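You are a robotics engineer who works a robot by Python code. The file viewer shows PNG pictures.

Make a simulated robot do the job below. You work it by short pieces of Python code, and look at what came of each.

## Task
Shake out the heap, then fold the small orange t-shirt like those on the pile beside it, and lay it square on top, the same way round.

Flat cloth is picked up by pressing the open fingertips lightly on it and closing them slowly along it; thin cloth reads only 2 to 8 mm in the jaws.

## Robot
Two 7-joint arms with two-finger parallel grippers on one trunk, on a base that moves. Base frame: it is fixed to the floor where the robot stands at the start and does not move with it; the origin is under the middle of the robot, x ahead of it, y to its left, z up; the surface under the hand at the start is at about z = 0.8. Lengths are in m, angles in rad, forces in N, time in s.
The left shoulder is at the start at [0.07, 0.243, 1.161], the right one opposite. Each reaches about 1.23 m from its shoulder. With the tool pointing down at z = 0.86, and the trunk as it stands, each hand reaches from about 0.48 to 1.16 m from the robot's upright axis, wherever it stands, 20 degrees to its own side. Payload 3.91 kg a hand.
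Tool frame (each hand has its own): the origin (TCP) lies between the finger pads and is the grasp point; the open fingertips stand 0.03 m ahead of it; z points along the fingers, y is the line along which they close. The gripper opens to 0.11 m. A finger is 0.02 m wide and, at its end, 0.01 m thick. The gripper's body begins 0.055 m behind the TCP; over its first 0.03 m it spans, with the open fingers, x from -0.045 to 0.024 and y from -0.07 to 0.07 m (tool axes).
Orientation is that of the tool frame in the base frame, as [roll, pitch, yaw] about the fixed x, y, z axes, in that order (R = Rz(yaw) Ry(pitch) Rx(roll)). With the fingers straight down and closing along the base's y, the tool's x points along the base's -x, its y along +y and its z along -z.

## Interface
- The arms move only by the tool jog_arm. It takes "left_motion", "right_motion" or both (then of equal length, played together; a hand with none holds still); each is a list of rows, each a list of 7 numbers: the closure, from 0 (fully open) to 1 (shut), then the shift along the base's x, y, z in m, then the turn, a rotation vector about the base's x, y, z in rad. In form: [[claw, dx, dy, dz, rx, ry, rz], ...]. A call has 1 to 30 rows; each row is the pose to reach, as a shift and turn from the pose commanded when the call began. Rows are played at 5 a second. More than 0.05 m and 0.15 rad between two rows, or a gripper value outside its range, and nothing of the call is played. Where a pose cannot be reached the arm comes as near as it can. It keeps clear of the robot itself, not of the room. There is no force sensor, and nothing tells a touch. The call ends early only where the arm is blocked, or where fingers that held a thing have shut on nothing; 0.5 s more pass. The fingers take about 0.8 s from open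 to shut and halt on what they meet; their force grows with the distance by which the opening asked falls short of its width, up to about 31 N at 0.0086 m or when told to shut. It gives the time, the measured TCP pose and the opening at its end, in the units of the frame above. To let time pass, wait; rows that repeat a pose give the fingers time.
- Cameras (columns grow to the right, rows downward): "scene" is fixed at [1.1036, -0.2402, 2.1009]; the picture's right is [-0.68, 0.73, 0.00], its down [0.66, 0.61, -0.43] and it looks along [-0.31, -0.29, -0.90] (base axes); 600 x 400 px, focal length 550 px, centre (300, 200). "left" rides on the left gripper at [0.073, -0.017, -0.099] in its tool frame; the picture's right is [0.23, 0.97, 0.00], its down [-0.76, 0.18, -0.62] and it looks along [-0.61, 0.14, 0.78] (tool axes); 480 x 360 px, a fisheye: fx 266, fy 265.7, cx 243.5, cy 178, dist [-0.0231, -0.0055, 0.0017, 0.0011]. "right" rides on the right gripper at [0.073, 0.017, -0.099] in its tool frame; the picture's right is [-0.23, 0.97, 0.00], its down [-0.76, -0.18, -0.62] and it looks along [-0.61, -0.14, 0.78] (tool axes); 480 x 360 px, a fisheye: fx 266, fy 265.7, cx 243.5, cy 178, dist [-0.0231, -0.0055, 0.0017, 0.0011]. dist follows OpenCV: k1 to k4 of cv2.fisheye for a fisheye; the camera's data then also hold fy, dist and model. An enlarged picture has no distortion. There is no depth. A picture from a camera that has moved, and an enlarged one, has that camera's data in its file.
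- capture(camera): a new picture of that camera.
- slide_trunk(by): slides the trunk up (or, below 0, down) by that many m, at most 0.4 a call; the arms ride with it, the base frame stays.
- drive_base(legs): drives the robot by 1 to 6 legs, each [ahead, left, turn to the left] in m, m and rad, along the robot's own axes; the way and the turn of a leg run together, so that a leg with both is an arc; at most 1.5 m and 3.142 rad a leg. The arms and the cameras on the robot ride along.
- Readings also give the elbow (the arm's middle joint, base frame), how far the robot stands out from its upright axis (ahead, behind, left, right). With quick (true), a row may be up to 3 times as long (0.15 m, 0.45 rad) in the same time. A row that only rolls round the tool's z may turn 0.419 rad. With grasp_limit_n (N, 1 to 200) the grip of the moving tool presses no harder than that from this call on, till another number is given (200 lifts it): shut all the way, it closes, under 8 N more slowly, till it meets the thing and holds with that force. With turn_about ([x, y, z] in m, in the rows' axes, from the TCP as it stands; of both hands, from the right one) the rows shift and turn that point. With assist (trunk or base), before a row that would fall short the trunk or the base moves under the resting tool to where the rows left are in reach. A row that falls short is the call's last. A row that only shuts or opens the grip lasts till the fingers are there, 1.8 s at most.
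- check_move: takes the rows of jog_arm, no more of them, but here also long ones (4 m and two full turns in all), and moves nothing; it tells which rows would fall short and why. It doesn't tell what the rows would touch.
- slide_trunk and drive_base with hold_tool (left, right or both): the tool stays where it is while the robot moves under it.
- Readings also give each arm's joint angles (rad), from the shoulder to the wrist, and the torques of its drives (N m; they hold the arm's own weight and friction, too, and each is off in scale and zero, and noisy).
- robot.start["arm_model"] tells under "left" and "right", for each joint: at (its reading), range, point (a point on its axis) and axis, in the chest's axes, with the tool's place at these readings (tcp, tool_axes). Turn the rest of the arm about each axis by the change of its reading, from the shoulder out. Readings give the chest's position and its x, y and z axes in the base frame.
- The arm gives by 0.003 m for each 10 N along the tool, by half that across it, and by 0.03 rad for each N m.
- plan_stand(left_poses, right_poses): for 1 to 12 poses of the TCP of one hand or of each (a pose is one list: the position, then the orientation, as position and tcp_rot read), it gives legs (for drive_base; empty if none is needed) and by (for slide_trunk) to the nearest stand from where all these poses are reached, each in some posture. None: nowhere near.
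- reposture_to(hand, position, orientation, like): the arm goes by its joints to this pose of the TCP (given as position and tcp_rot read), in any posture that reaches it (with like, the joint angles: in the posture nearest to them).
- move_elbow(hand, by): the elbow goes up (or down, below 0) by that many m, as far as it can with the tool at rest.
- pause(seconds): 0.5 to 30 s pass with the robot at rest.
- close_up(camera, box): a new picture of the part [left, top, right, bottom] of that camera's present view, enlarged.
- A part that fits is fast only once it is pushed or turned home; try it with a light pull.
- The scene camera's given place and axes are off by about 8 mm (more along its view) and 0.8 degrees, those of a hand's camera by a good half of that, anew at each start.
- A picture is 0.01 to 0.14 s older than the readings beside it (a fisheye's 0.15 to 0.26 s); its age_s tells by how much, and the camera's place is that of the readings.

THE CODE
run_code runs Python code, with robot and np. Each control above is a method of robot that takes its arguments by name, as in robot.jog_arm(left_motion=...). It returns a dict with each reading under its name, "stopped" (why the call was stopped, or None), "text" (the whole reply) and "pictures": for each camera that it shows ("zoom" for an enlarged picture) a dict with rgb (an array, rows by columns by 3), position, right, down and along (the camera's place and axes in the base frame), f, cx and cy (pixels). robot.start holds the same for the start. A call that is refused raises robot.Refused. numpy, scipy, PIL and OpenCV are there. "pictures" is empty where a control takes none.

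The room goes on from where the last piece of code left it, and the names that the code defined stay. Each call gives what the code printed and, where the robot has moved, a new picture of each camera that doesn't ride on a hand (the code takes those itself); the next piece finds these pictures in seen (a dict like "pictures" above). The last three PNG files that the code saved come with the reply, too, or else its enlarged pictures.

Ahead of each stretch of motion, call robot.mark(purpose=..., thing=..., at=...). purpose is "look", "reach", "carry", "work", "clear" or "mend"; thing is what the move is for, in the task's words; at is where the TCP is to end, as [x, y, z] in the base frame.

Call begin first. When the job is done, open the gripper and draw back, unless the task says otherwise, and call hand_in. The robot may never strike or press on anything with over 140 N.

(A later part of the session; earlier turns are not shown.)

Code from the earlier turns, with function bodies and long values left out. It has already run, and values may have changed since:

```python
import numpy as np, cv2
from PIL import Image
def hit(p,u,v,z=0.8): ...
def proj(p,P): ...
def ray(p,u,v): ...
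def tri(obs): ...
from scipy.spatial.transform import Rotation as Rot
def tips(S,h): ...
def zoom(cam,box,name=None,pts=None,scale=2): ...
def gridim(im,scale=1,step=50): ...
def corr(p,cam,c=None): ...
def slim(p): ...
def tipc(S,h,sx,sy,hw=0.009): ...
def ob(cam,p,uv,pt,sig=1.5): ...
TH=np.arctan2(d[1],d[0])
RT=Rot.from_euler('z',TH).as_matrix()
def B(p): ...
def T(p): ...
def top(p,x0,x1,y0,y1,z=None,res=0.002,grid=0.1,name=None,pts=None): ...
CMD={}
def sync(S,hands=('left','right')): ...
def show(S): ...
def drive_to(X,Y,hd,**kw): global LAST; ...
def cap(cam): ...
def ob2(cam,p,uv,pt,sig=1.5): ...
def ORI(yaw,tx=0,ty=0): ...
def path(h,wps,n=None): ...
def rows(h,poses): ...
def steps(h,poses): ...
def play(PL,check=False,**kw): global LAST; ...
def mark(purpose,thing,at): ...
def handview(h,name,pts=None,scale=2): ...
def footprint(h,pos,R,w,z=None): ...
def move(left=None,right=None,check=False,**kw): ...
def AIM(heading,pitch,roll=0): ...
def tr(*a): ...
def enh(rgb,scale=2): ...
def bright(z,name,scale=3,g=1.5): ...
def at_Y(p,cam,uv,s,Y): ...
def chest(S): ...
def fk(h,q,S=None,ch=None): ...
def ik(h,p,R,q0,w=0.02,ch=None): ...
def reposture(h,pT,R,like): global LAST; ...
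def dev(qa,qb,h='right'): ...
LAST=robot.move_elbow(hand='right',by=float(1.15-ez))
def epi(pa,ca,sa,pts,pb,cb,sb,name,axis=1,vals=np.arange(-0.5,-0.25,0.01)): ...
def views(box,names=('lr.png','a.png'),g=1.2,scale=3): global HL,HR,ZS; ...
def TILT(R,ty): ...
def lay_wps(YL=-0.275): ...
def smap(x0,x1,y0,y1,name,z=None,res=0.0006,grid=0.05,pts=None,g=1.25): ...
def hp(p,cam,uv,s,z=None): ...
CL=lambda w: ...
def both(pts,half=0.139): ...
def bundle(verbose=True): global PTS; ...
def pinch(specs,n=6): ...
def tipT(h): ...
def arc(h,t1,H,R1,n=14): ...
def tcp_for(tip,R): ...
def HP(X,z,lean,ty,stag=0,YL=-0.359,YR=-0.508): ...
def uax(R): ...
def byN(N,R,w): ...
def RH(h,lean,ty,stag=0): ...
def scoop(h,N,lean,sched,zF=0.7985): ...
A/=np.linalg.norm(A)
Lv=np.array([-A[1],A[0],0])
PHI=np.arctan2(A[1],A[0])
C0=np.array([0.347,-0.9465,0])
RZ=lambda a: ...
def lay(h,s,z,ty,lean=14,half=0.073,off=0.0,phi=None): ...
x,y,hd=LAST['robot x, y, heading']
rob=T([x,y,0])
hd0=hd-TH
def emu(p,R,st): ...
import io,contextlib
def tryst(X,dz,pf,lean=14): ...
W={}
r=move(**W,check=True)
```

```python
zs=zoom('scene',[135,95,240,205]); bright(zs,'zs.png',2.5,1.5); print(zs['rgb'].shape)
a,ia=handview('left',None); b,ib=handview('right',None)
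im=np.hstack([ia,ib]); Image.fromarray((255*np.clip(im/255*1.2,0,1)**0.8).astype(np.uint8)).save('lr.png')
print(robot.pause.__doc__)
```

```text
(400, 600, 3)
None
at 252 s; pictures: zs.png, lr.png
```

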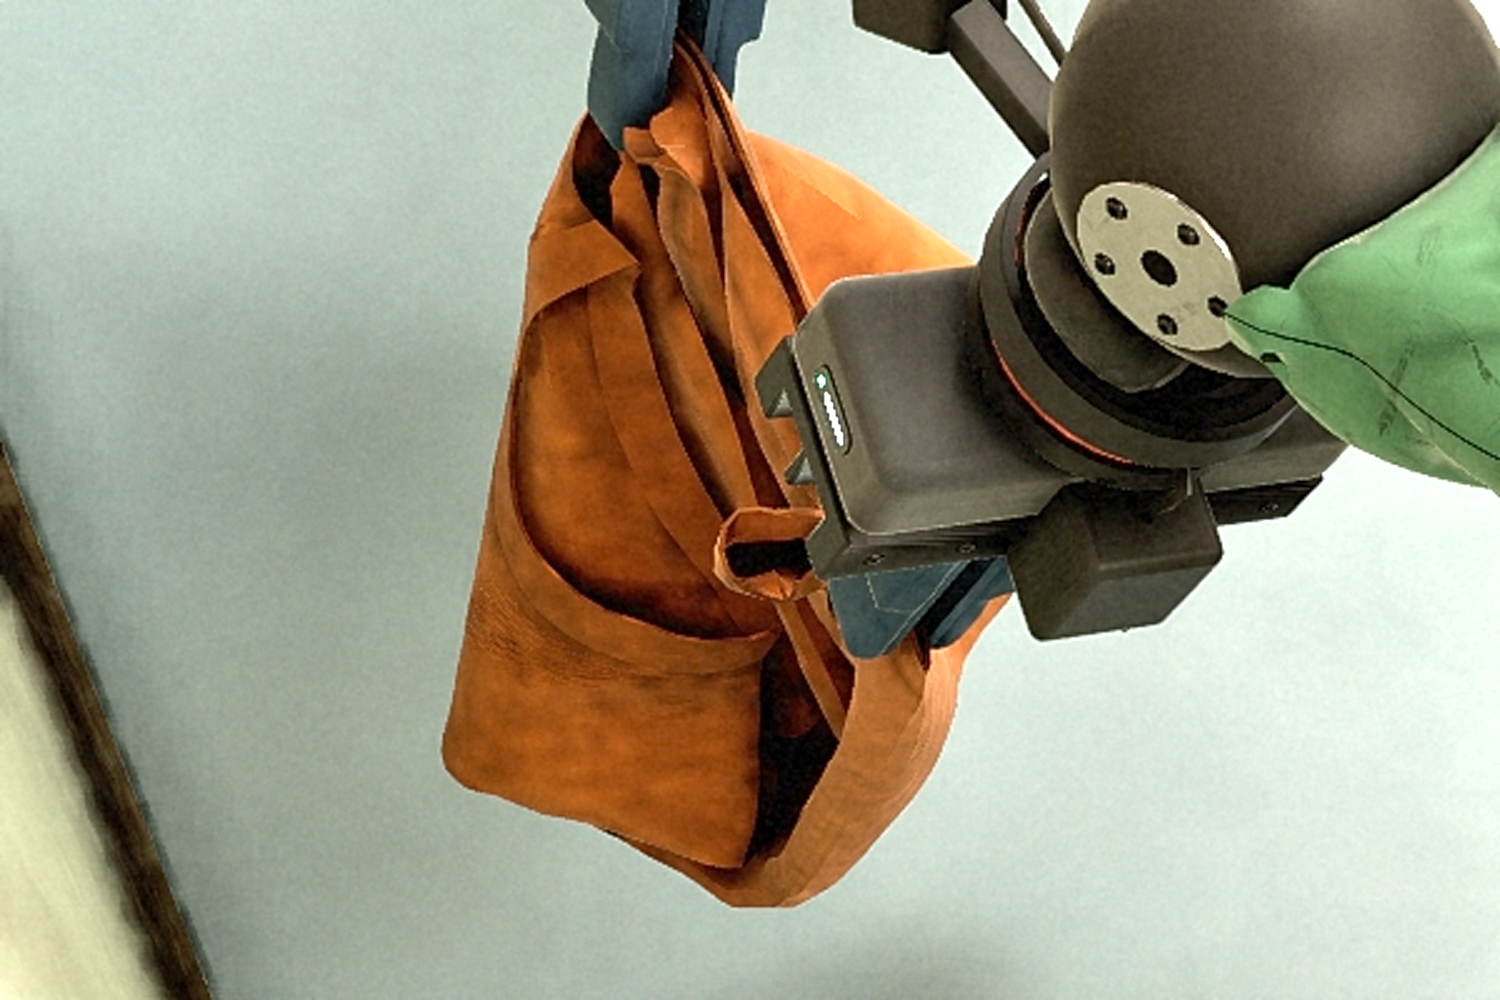

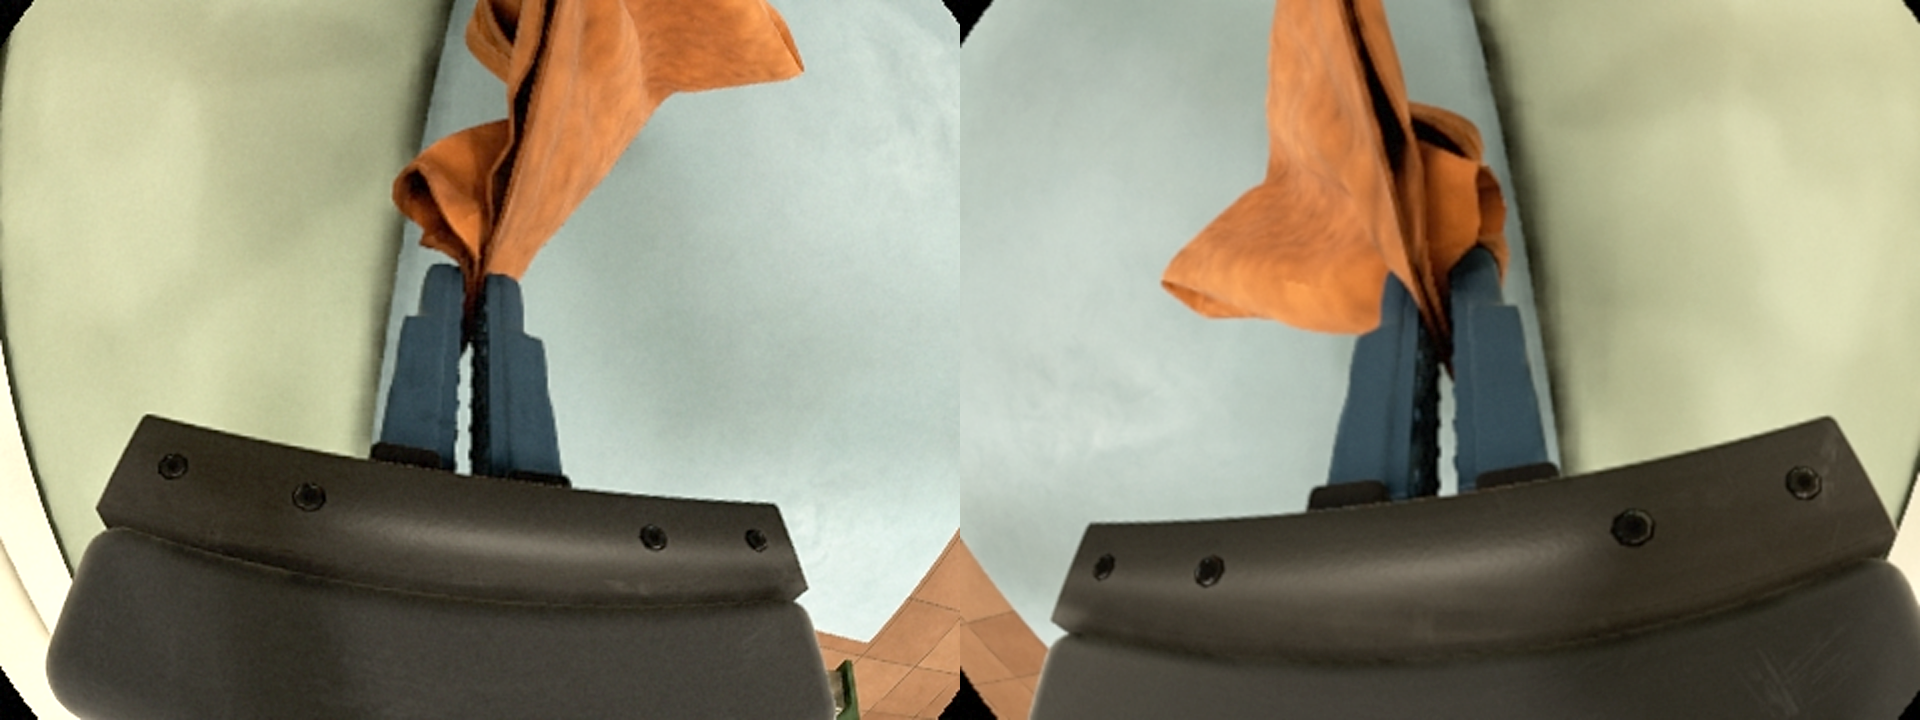

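```python
print('corner', tr((a,'left',2,(803,68)),(b,'right',2,(202,285))))
print('kink', tr((a,'left',2,(665,98)),(b,'right',2,(305,183))))
for nm,uv in [('L shoulder',(745,865)),('L collar tip',(780,635)),('R collar tip',(640,268)),('bulge',(445,760)),('bottom',(770,905)),('neck front low',(520,530)),('R corner top',(585,115)),('sil',(745,130)),('sil2',(975,265))]:
    print(nm,[hp(zs,'scene',uv,2.5,z)[:2].round(3).tolist() for z in (0.85,0.9,0.95,1.0,1.05,1.1)])
print(tipT('left'),tipT('right'))
zl=zoom('left',[170,0,420,180]); zr=zoom('right',[70,0,320,200])
bright(zl,'zl.png',2,1.3); bright(zr,'zr.png',2,1.3)
smap(0.25,0.7,-0.75,-0.2,'s.png',z=0.80,res=0.0006)
```

```text
corner (array([ 0.394, -0.503,  0.944]), array([0.0005, 0.0005]))
kink (array([ 0.474, -0.468,  0.865]), array([0.0023, 0.0023]))
L shoulder [[0.546, -0.467], [0.546, -0.44], [0.547, -0.412], [0.548, -0.385], [0.548, -0.357], [0.549, -0.33]]
L collar tip [[0.511, -0.532], [0.513, -0.502], [0.515, -0.472], [0.517, -0.442], [0.519, -0.412], [0.52, -0.382]]
R collar tip [[0.504, -0.668], [0.506, -0.632], [0.508, -0.597], [0.51, -0.561], [0.513, -0.526], [0.515, -0.49]]
bulge [[0.611, -0.536], [0.609, -0.505], [0.607, -0.475], [0.605, -0.445], [0.603, -0.415], [0.601, -0.384]]
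bottom [[0.544, -0.453], [0.545, -0.426], [0.545, -0.399], [0.546, -0.372], [0.547, -0.345], [0.547, -0.318]]
neck front low [[0.566, -0.598], [0.566, -0.565], [0.566, -0.532], [0.566, -0.5], [0.565, -0.467], [0.565, -0.434]]
R corner top [[0.5, -0.727], [0.502, -0.689], [0.505, -0.651], [0.507, -0.613], [0.509, -0.576], [0.512, -0.538]]
sil [[0.458, -0.701], [0.462, -0.664], [0.466, -0.627], [0.47, -0.59], [0.474, -0.554], [0.478, -0.517]]
sil2 [[0.414, -0.626], [0.419, -0.592], [0.425, -0.558], [0.431, -0.524], [0.437, -0.49], [0.443, -0.457]]
[ 0.5    -0.3615  1.125 ] [ 0.5    -0.5075  1.125 ]
at 252 s; pictures: zl.png, zr.png, s.png
```

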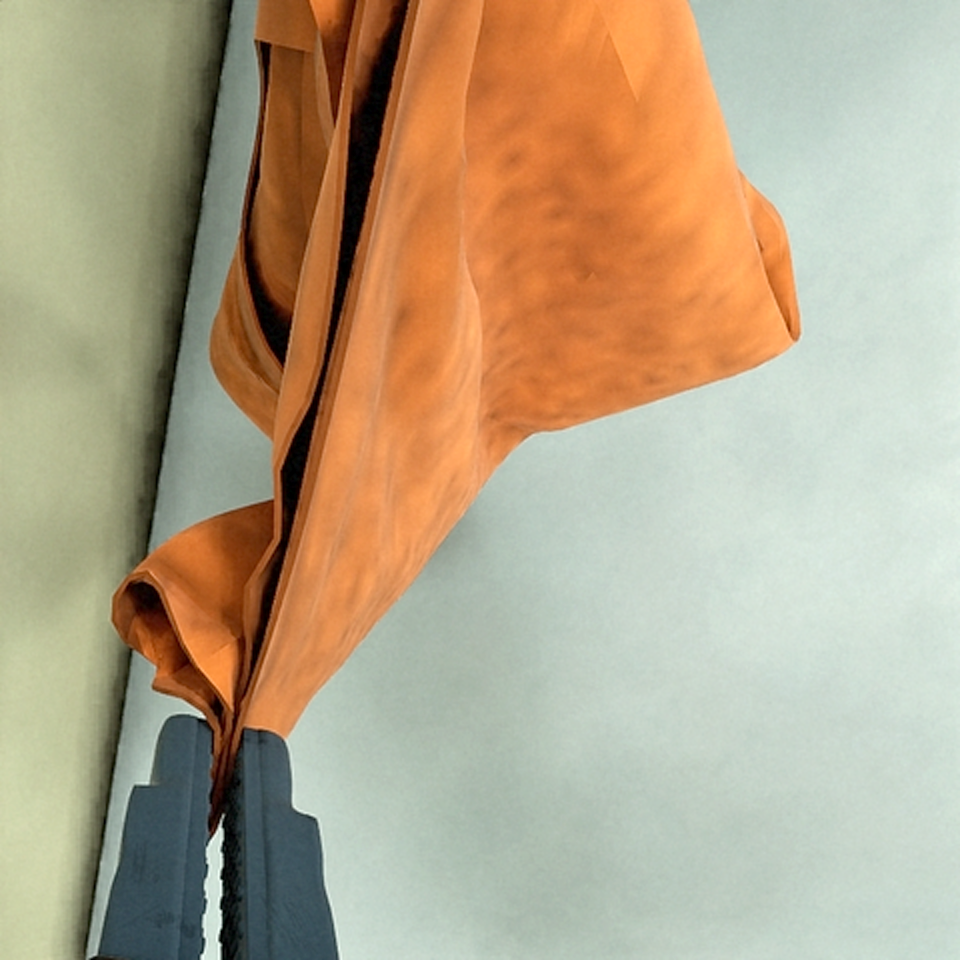

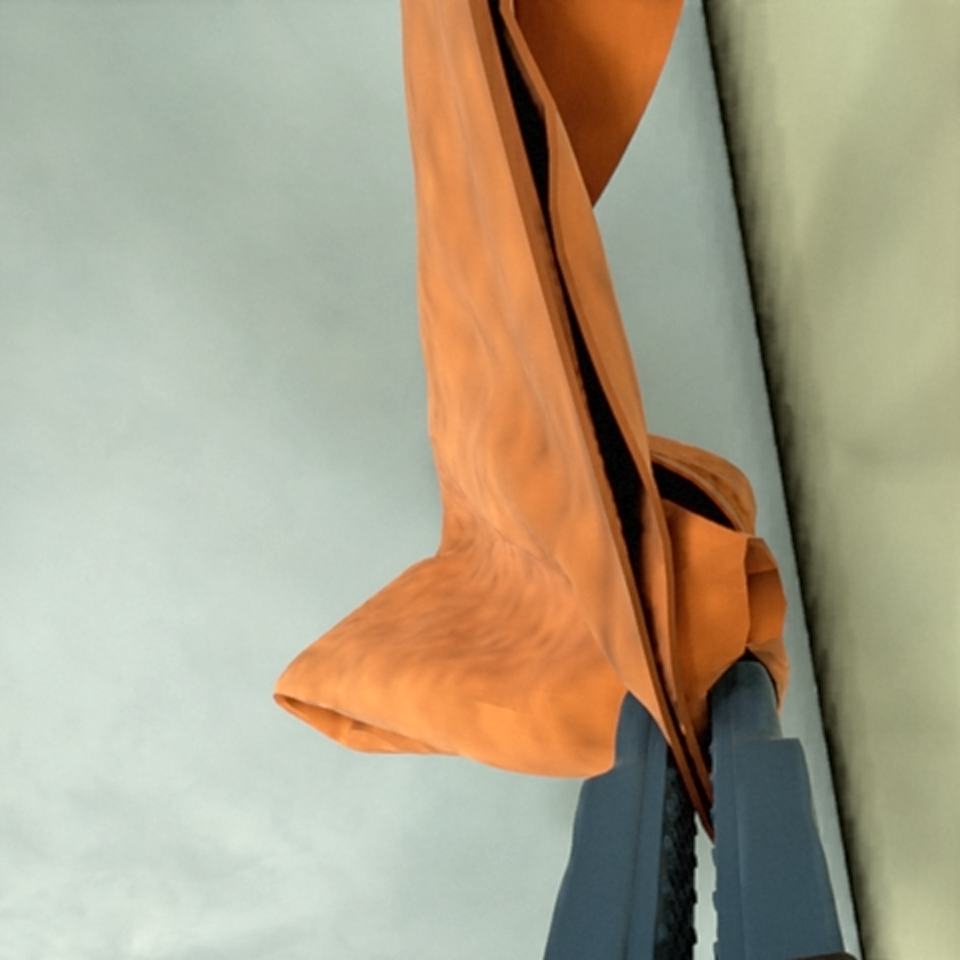

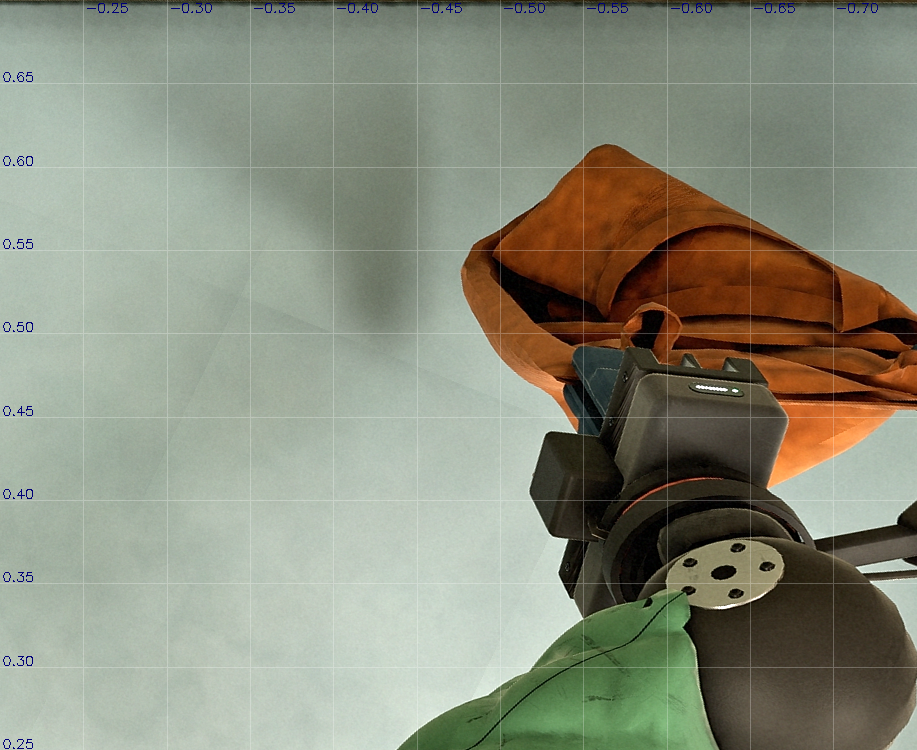

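```python
W={}
for h,Y in(('left',-0.3615),('right',-0.5075)):
    W[h]=[(n,tcp_for([X,Y+dY,z],RH(h,14,ty)),RH(h,14,ty),None) for n,X,dY,z,ty in[(3,0.497,0,1.075,-25),(7,0.44,0.005,1.0,-28),(11,0.355,0.02,0.92,-32),(15,0.28,0.04,0.85,-35),(18,0.25,0.048,0.822,-35)]]
r=move(**W,check=True)
if 'every row' in r['text']:
    mark('mend','orange t-shirt: lay it down, the left shoulder slipped',W['right'][-1][1])
    move(**W)
    a,ia=handview('left',None); b,ib=handview('right',None)
    im=np.hstack([ia,ib]); Image.fromarray((255*np.clip(im/255*1.3,0,1)**0.8).astype(np.uint8)).save('lr.png')
    smap(0.15,0.68,-0.68,-0.18,'s.png',z=0.81,res=0.0005)
```

```text
left rows 18 max step 0.031 m 0.018 rad
right rows 18 max step 0.031 m 0.018 rad
every row is in reach
left rows 18 max step 0.031 m 0.018 rad
right rows 18 max step 0.031 m 0.018 rad
left T [ 0.2318 -0.3045  0.8479] w 0.0051 err [-0.0008  0.0022  0.0021] elbowT [0.03 0.21 1.17] q [ 1.62  0.86 -2.    2.29 -2.49  1.01  0.1 ]
right T [ 0.2328 -0.4663  0.8461] w 0.0061 err [-0.0003  0.0006  0.0003] elbowT [ 0.1  -0.98  1.18] q [ 1.65  0.68 -2.03  2.26 -2.5   1.07  0.27]
stopped None clock 256.8 chest z 1.1633
at 257 s; pictures: scene, lr.png, s.png
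```

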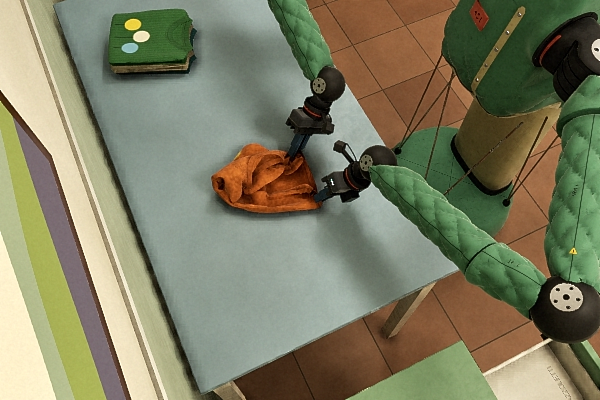

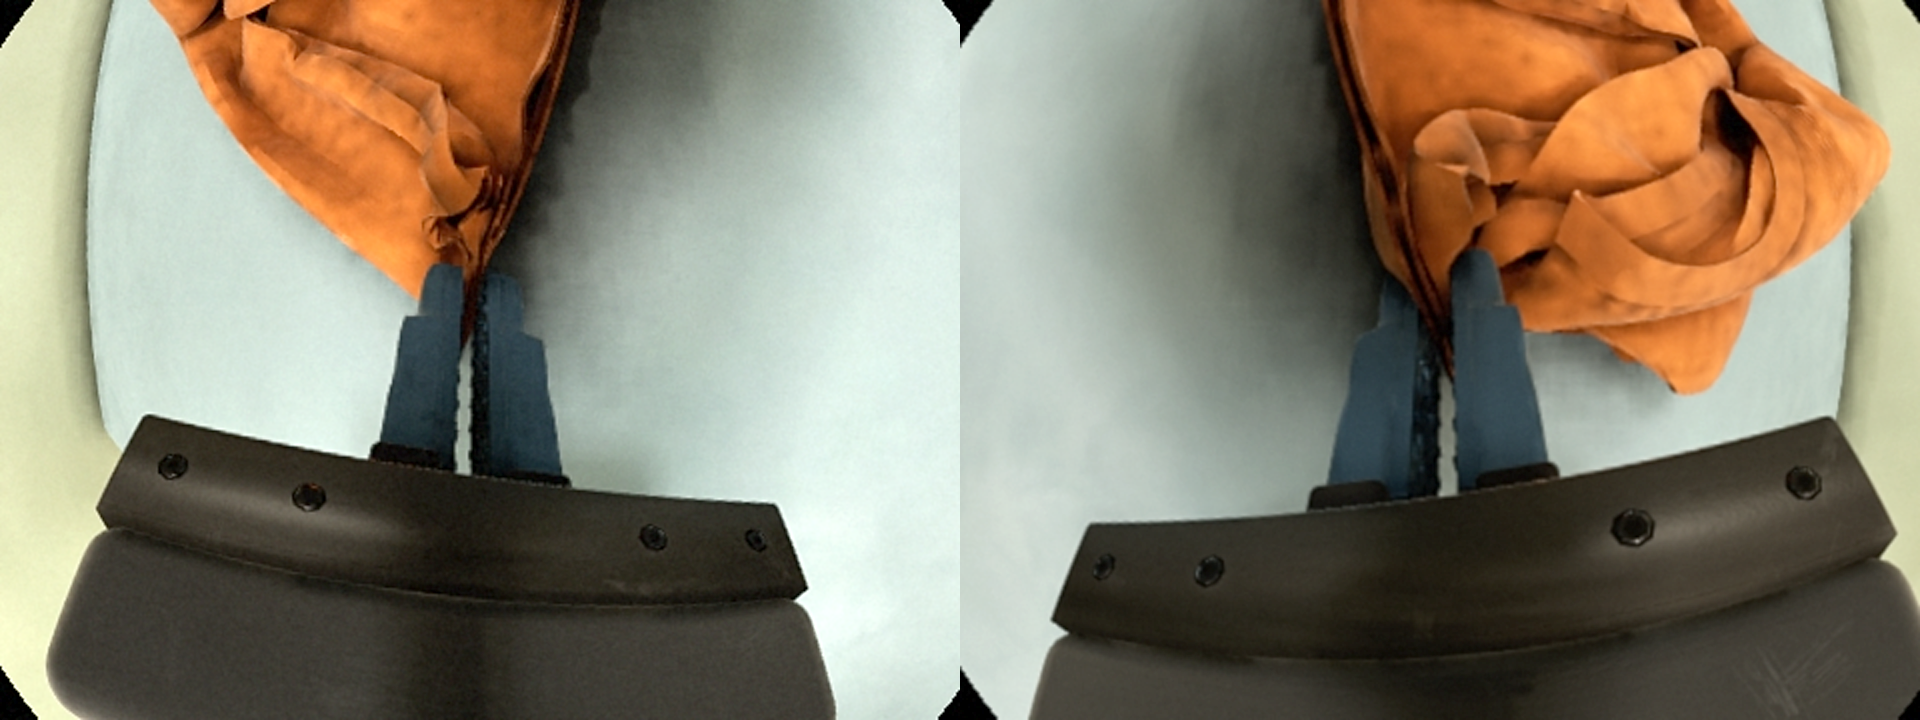

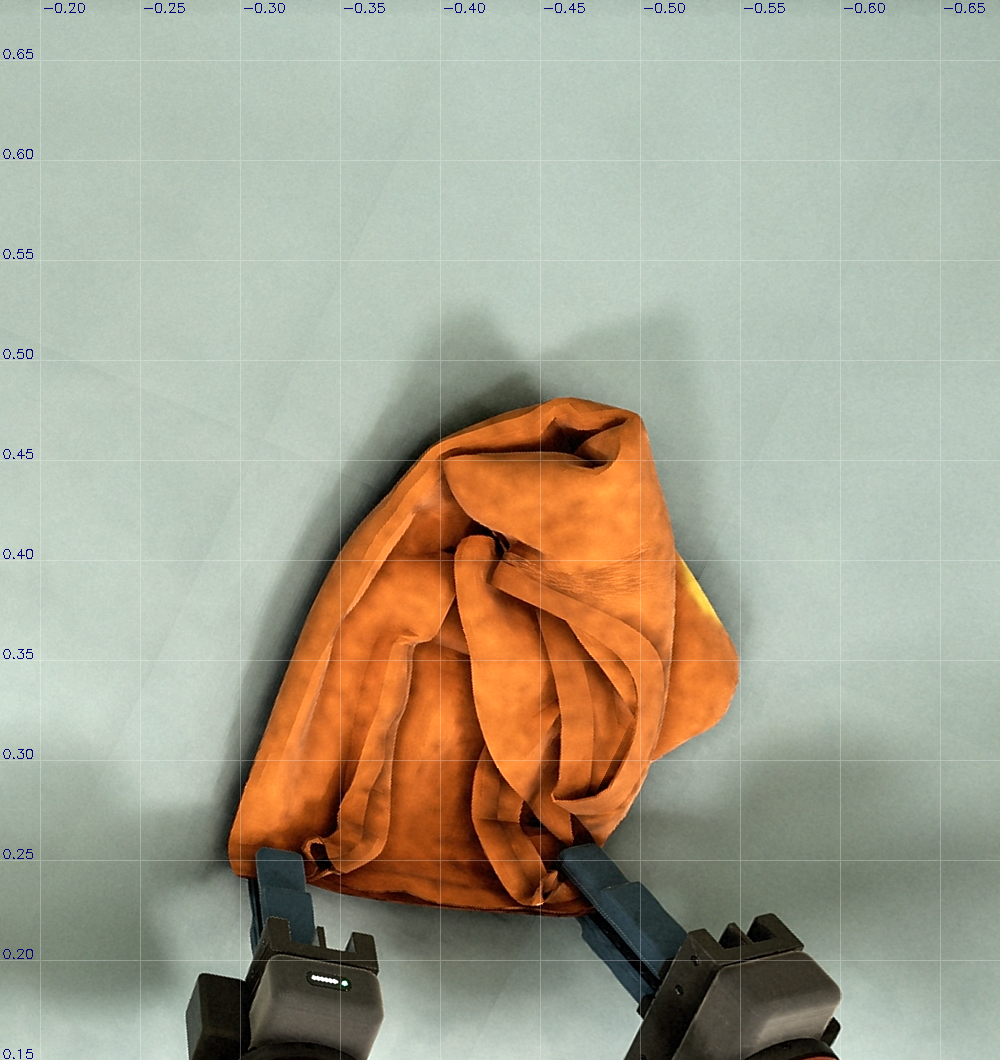

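```python
zs=zoom('scene',[205,135,295,220]); bright(zs,'zs.png',2.5,1.4)
zr=zoom('right',[300,0,480,130]); bright(zr,'zr.png',2.2,1.4)
zl=zoom('left',[50,0,200,100]); bright(zl,'zl.png',2,1.4)
```

```text
at 257 s; pictures: zs.png, zr.png, zl.png
```

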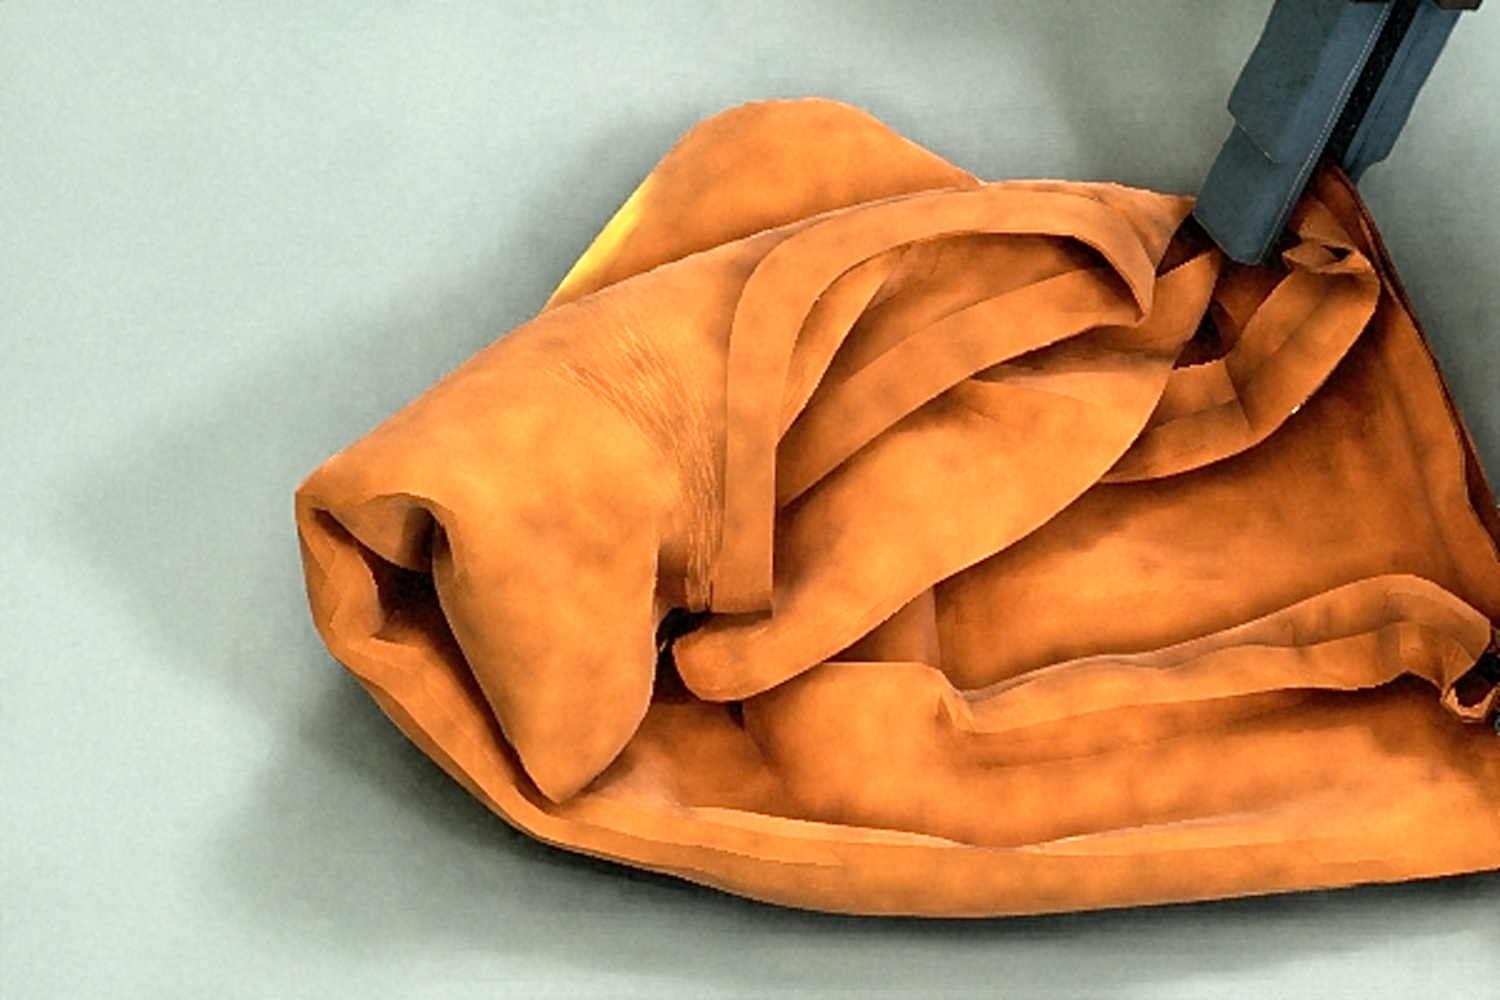

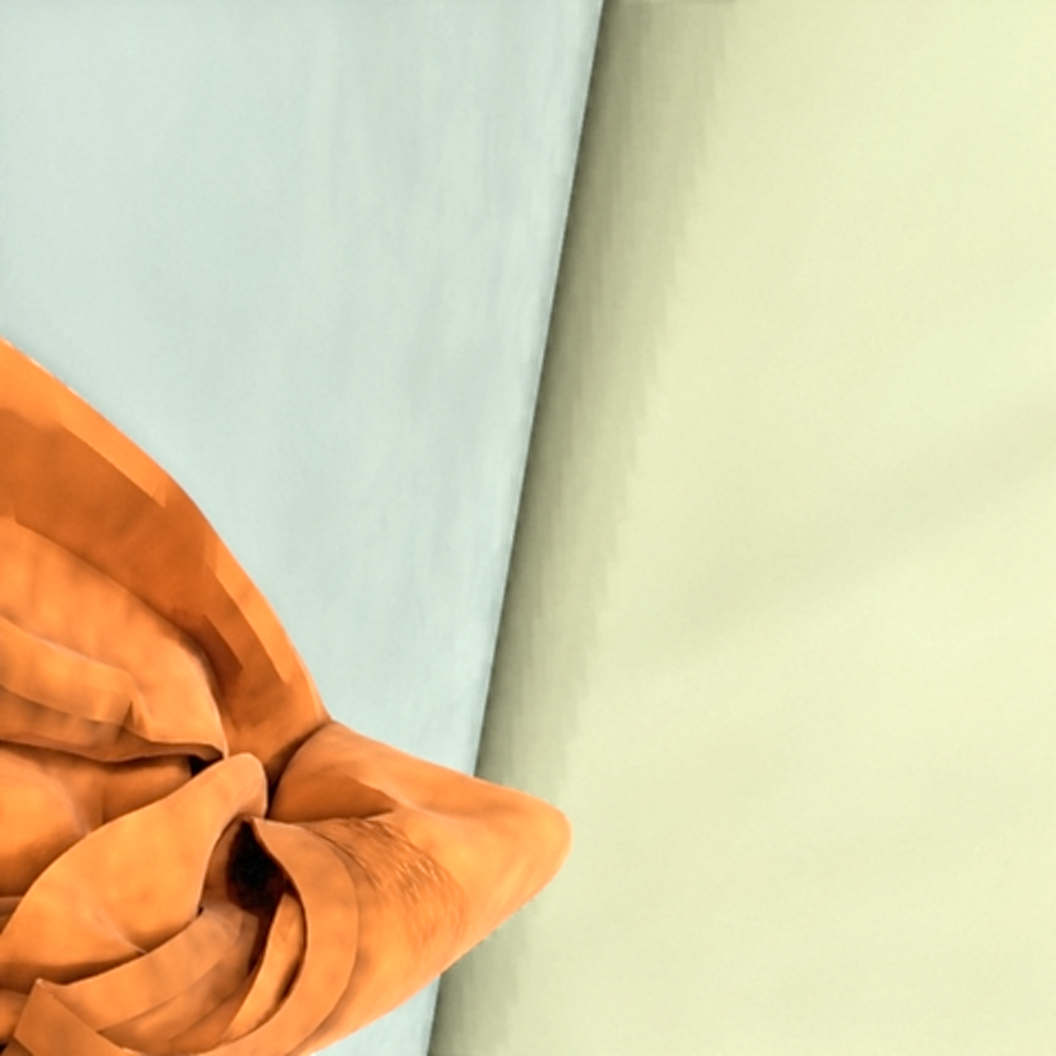

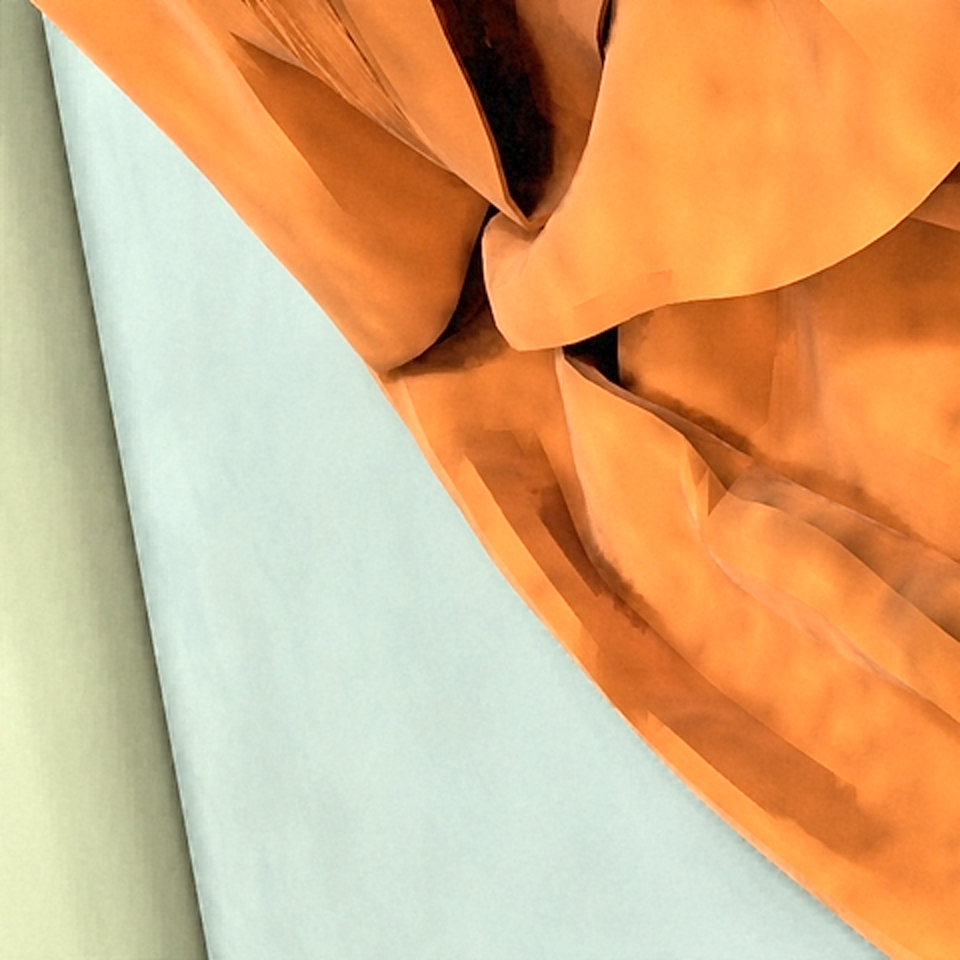

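```python
S_=lambda uv:(zs,'scene',2.5,uv); R_=lambda uv:(zr,'right',2.2,uv); L_=lambda uv:(zl,'left',2,uv)
print('L collar tip',tr(S_((772,612)),R_((250,819)),L_((531,227))))
print('collar base',tr(S_((708,610)),L_((490,203))))
print('L corner',tr(S_((556,801)),R_((330,722))), tr(S_((556,801)),L_((392,369))))
print('apex',tr(S_((305,490)),R_((566,822))))
print('R collar tip',tr(S_((1143,322)),R_((37,981))))
print('sleeve bump',tr(S_((700,690)),R_((250,758))),tr(S_((700,690)),L_((510,340))))
print('flap kink',tr(S_((945,700)),R_((135,705)),L_((703,480))))
for nm,uv in [('corner',(556,801)),('sh mid',(650,690)),('edge mid',(470,660)),('edge top',(440,520)),('mid',(560,680)),('mid2',(560,560))]:
    print(nm,[hp(zs,'scene',uv,2.5,z)[:2].round(3).tolist() for z in (0.82,0.84,0.86,0.88)])
```

```text
L collar tip (array([ 0.391, -0.415,  0.83 ]), array([0.0012, 0.0033, 0.0021]))
collar base (array([ 0.403, -0.418,  0.83 ]), array([0.0019, 0.0019]))
L corner (array([ 0.451, -0.393,  0.827]), array([0.0003, 0.0003])) (array([ 0.451, -0.393,  0.825]), array([0.0014, 0.0014]))
apex (array([ 0.476, -0.447,  0.888]), array([0.0067, 0.0067]))
R collar tip (array([ 0.287, -0.442,  0.837]), array([0.0006, 0.0006]))
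sleeve bump (array([ 0.411, -0.402,  0.824]), array([0.0038, 0.0038])) (array([ 0.411, -0.402,  0.823]), array([0.0037, 0.0037]))
flap kink (array([ 0.362, -0.382,  0.815]), array([0.0026, 0.0023, 0.0008]))
corner [[0.45, -0.397], [0.452, -0.387], [0.454, -0.377], [0.456, -0.368]]
sh mid [[0.421, -0.413], [0.423, -0.403], [0.426, -0.393], [0.428, -0.383]]
edge mid [[0.454, -0.437], [0.456, -0.427], [0.458, -0.416], [0.459, -0.406]]
edge top [[0.447, -0.472], [0.449, -0.462], [0.45, -0.451], [0.452, -0.44]]
mid [[0.438, -0.424], [0.44, -0.414], [0.442, -0.404], [0.444, -0.394]]
mid2 [[0.427, -0.451], [0.429, -0.441], [0.431, -0.43], [0.433, -0.42]]
at 257 s; pictures: none, as the robot has not moved
```

```python
def RS(yaw,pitch,lean=0): return RZ(np.radians(yaw))@RH('left',lean,-pitch)
Rg=RS(-80,45)
print((RT.T@Rg).round(2))
def byLow(P,R,w):  # P: inner edge of the lower fingertip
    u=(RT.T@R)[:,1]; u=u if u[2]>0 else -u
    return tcp_for(np.array(P)+u*w/2,R)
f=(RT.T@Rg)[:,2]
pre=byLow(np.array([0.425,-0.368,0.856]),Rg,0.036)
R0_=CMD['left'][1]; t0=tipT('left')
Rm=RS(-25,38,10)
W=[(2,tcp_for(t0+[-0.002,0,-0.008],R0_),None,CL(0.005)),(4,tcp_for(t0+[-0.006,0,-0.006],R0_),None,CL(0.018)),(7,tcp_for(t0+[-0.04,0.005,0.008],R0_),None,CL(0.022)),(11,tcp_for([0.27,-0.29,0.885],Rm),Rm,CL(0.03)),(19,pre,Rg,CL(0.036))]
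r=move(left=W,check=True)
if 'every row' in r['text']:
    mark('mend','orange t-shirt: reach for the slipped left shoulder',pre)
    move(left=W)
    a,ia=handview('left','l.png')
    zl=zoom('left',[150,20,340,200]); bright(zl,'zl.png',2,1.4)
    zs=zoom('scene',[205,135,325,225]); bright(zs,'zs.png',2,1.4)
```

```text
[[-0.98 -0.12  0.12]
 [-0.17  0.7  -0.7 ]
 [-0.   -0.71 -0.71]]
left rows 19 max step 0.032 m 0.143 rad
every row is in reach
left rows 19 max step 0.032 m 0.143 rad
left T [ 0.422  -0.3578  0.891 ] w 0.0352 err [-0.0008  0.0022  0.0011] elbowT [0.08 0.15 1.15] q [ 1.57  0.72 -1.81  1.68 -1.08  0.66 -2.31]
right T [ 0.2328 -0.4662  0.8465] w 0.0061 err [-0.0003  0.0007  0.0007] elbowT [ 0.1  -0.98  1.18] q [ 1.67  0.68 -2.03  2.26 -2.49  1.07  0.28]
stopped None clock 260.9 chest z 1.1569
at 261 s; pictures: scene, l.png, zl.png, zs.png
```

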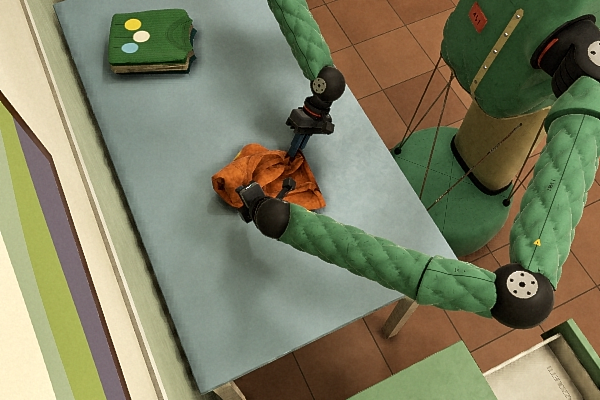

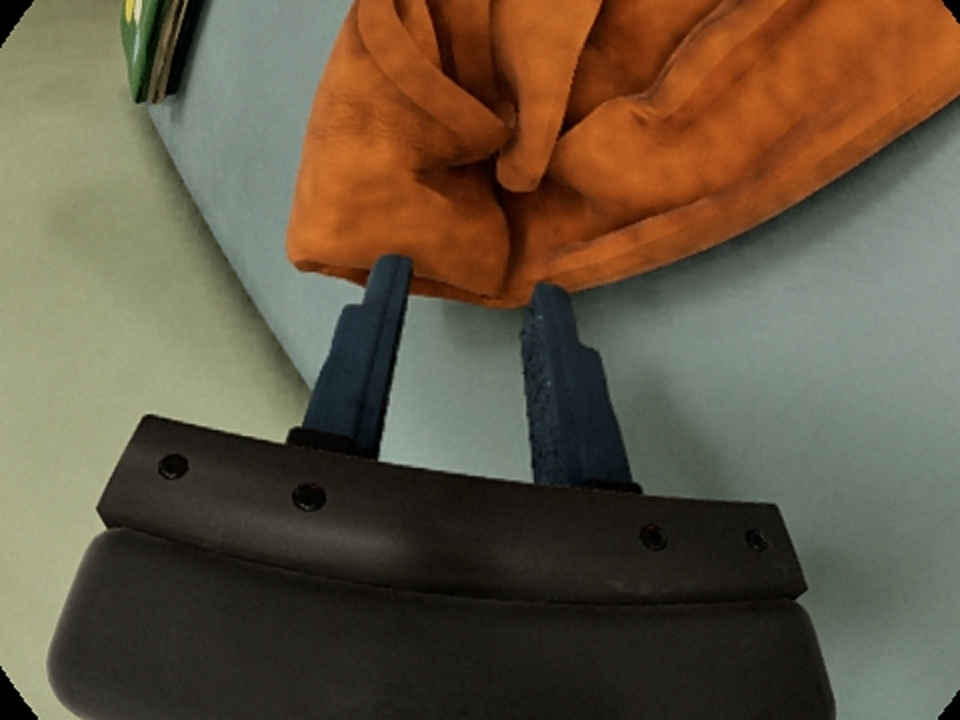

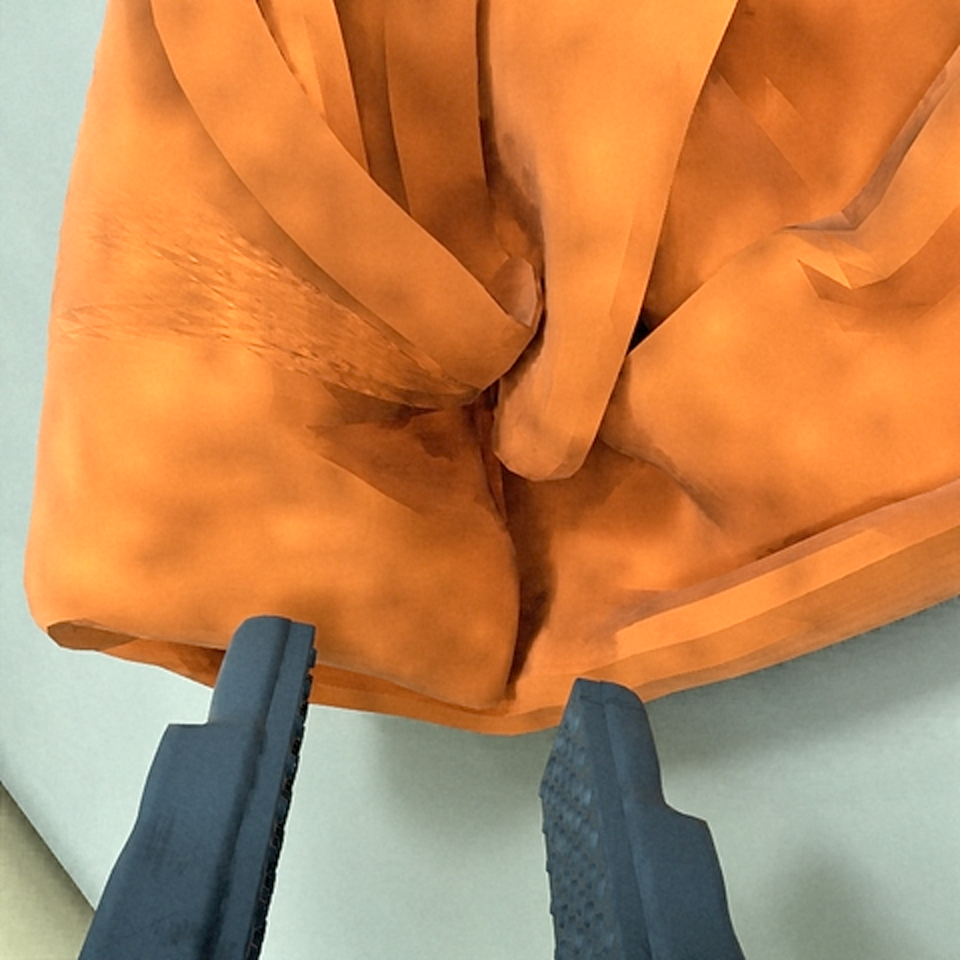

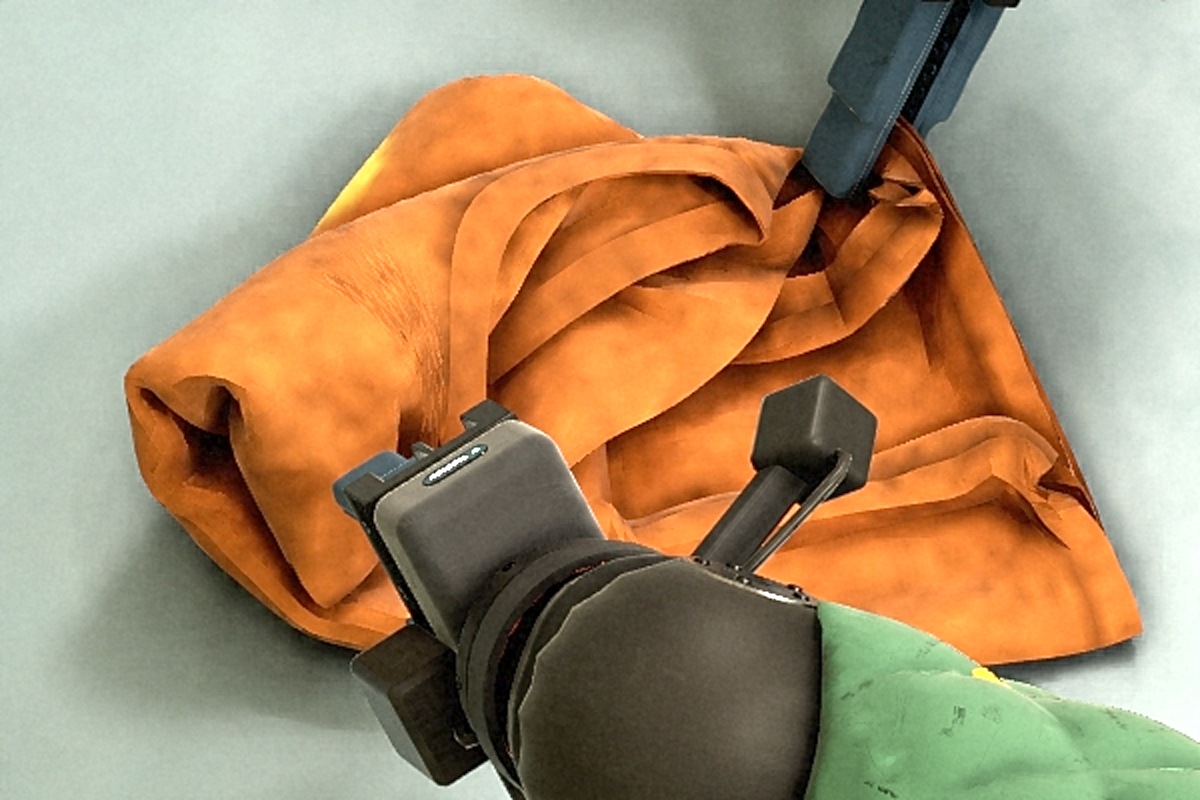

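```python
S_=lambda uv:(zs,'scene',2,uv); L_=lambda uv:(zl,'left',2,uv)
print('corner',tr(S_((325,606)),L_((508,705))))
print('seam',tr(S_((378,563)),L_((518,600))),tr(S_((378,563)),L_((517,570))),tr(S_((378,563)),L_((518,630))))
print('edge top',tr(S_((238,400)),L_((215,645))),tr(S_((185,377)),L_((90,622))),tr(S_((130,375)),L_((40,620))))
for nm,uv in [('seam1',(517,640)),('seam2',(517,580)),('seam3',(505,520)),('bump',(540,478)),('roll tip',(620,640)),('roll2',(700,590)),('floor',(570,560)),('side mid',(380,670))]:
    print(nm,[hp(zl,'left',uv,2,z)[:2].round(3).tolist() for z in (0.81,0.82,0.83,0.84,0.85)])
def fingers(h,pos,R,w,d=(0,0.015,0.03)):
    Rt=RT.T@R
    return [np.array(pos)+Rt@np.array([x,s*w/2,0.03-k]) for s in(-1,1) for x in(-0.01,0.01) for k in d]
for P in ([0.436,-0.390,0.823],[0.438,-0.412,0.819]):
    print(np.array(fingers('left',byLow(P,Rg,0.036),Rg,0.036,(0,))).round(3))
```

```text
corner (array([ 0.45 , -0.392,  0.829]), array([0.0002, 0.0002]))
seam (array([ 0.431, -0.398,  0.83 ]), array([0.0009, 0.0009])) (array([ 0.43 , -0.403,  0.824]), array([0.0025, 0.0025])) (array([ 0.432, -0.394,  0.835]), array([0.0006, 0.0006]))
edge top (array([ 0.454, -0.435,  0.87 ]), array([0.007, 0.007])) (array([ 0.463, -0.449,  0.88 ]), array([0.0011, 0.0011])) (array([ 0.475, -0.46 ,  0.88 ]), array([0.0025, 0.0025]))
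seam1 [[0.452, -0.407], [0.444, -0.401], [0.437, -0.396], [0.43, -0.39], [0.422, -0.384]]
seam2 [[0.441, -0.413], [0.434, -0.407], [0.428, -0.401], [0.421, -0.395], [0.414, -0.388]]
seam3 [[0.433, -0.422], [0.427, -0.415], [0.421, -0.408], [0.414, -0.402], [0.408, -0.395]]
bump [[0.421, -0.418], [0.416, -0.412], [0.41, -0.405], [0.405, -0.399], [0.399, -0.392]]
roll tip [[0.435, -0.387], [0.429, -0.383], [0.423, -0.378], [0.416, -0.374], [0.41, -0.369]]
roll2 [[0.417, -0.379], [0.412, -0.375], [0.407, -0.371], [0.401, -0.366], [0.396, -0.362]]
floor [[0.43, -0.404], [0.424, -0.399], [0.418, -0.393], [0.412, -0.388], [0.406, -0.382]]
side mid [[0.485, -0.437], [0.476, -0.429], [0.466, -0.422], [0.457, -0.414], [0.447, -0.406]]
[[ 0.45  -0.413  0.848]
 [ 0.431 -0.417  0.848]
 [ 0.446 -0.388  0.823]
 [ 0.426 -0.392  0.823]]
[[ 0.452 -0.435  0.844]
 [ 0.433 -0.439  0.844]
 [ 0.448 -0.41   0.819]
 [ 0.428 -0.414  0.819]]
at 261 s; pictures: none, as the robot has not moved
```

```python
Rg=RS(-80,57); w=0.046
P1=np.array([0.430,-0.380,0.829]); P2=np.array([0.4355,-0.414,0.819])
a=path('left',[(4,byLow(P1,Rg,w),Rg,CL(w)),(8,byLow(P2,Rg,w),None,None)])
r=play({'left':list(a)},check=True)
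if 'every row' in r['text']:
    play({'left':a})
    a,ia=handview('left','l.png')
    zl=zoom('left',[150,20,340,200]); bright(zl,'zl.png',2,1.4)
    zs=zoom('scene',[205,135,325,225]); bright(zs,'zs.png',2,1.4)
```

```text
left rows 8 max step 0.012 m 0.071 rad
every row is in reach
left rows 8 max step 0.012 m 0.071 rad
left T [ 0.4321 -0.3998  0.8557] w 0.0464 err [-0.0005  0.0021  0.0011] elbowT [0.08 0.13 1.08] q [ 1.38  0.69 -1.67  1.62 -0.96  0.55 -2.52]
right T [ 0.2327 -0.4664  0.8466] w 0.0061 err [-0.0004  0.0006  0.0008] elbowT [ 0.1  -0.98  1.19] q [ 1.66  0.68 -2.04  2.26 -2.5   1.07  0.28]
stopped None clock 262.8 chest z 1.1601
at 263 s; pictures: scene, l.png, zl.png, zs.png
```

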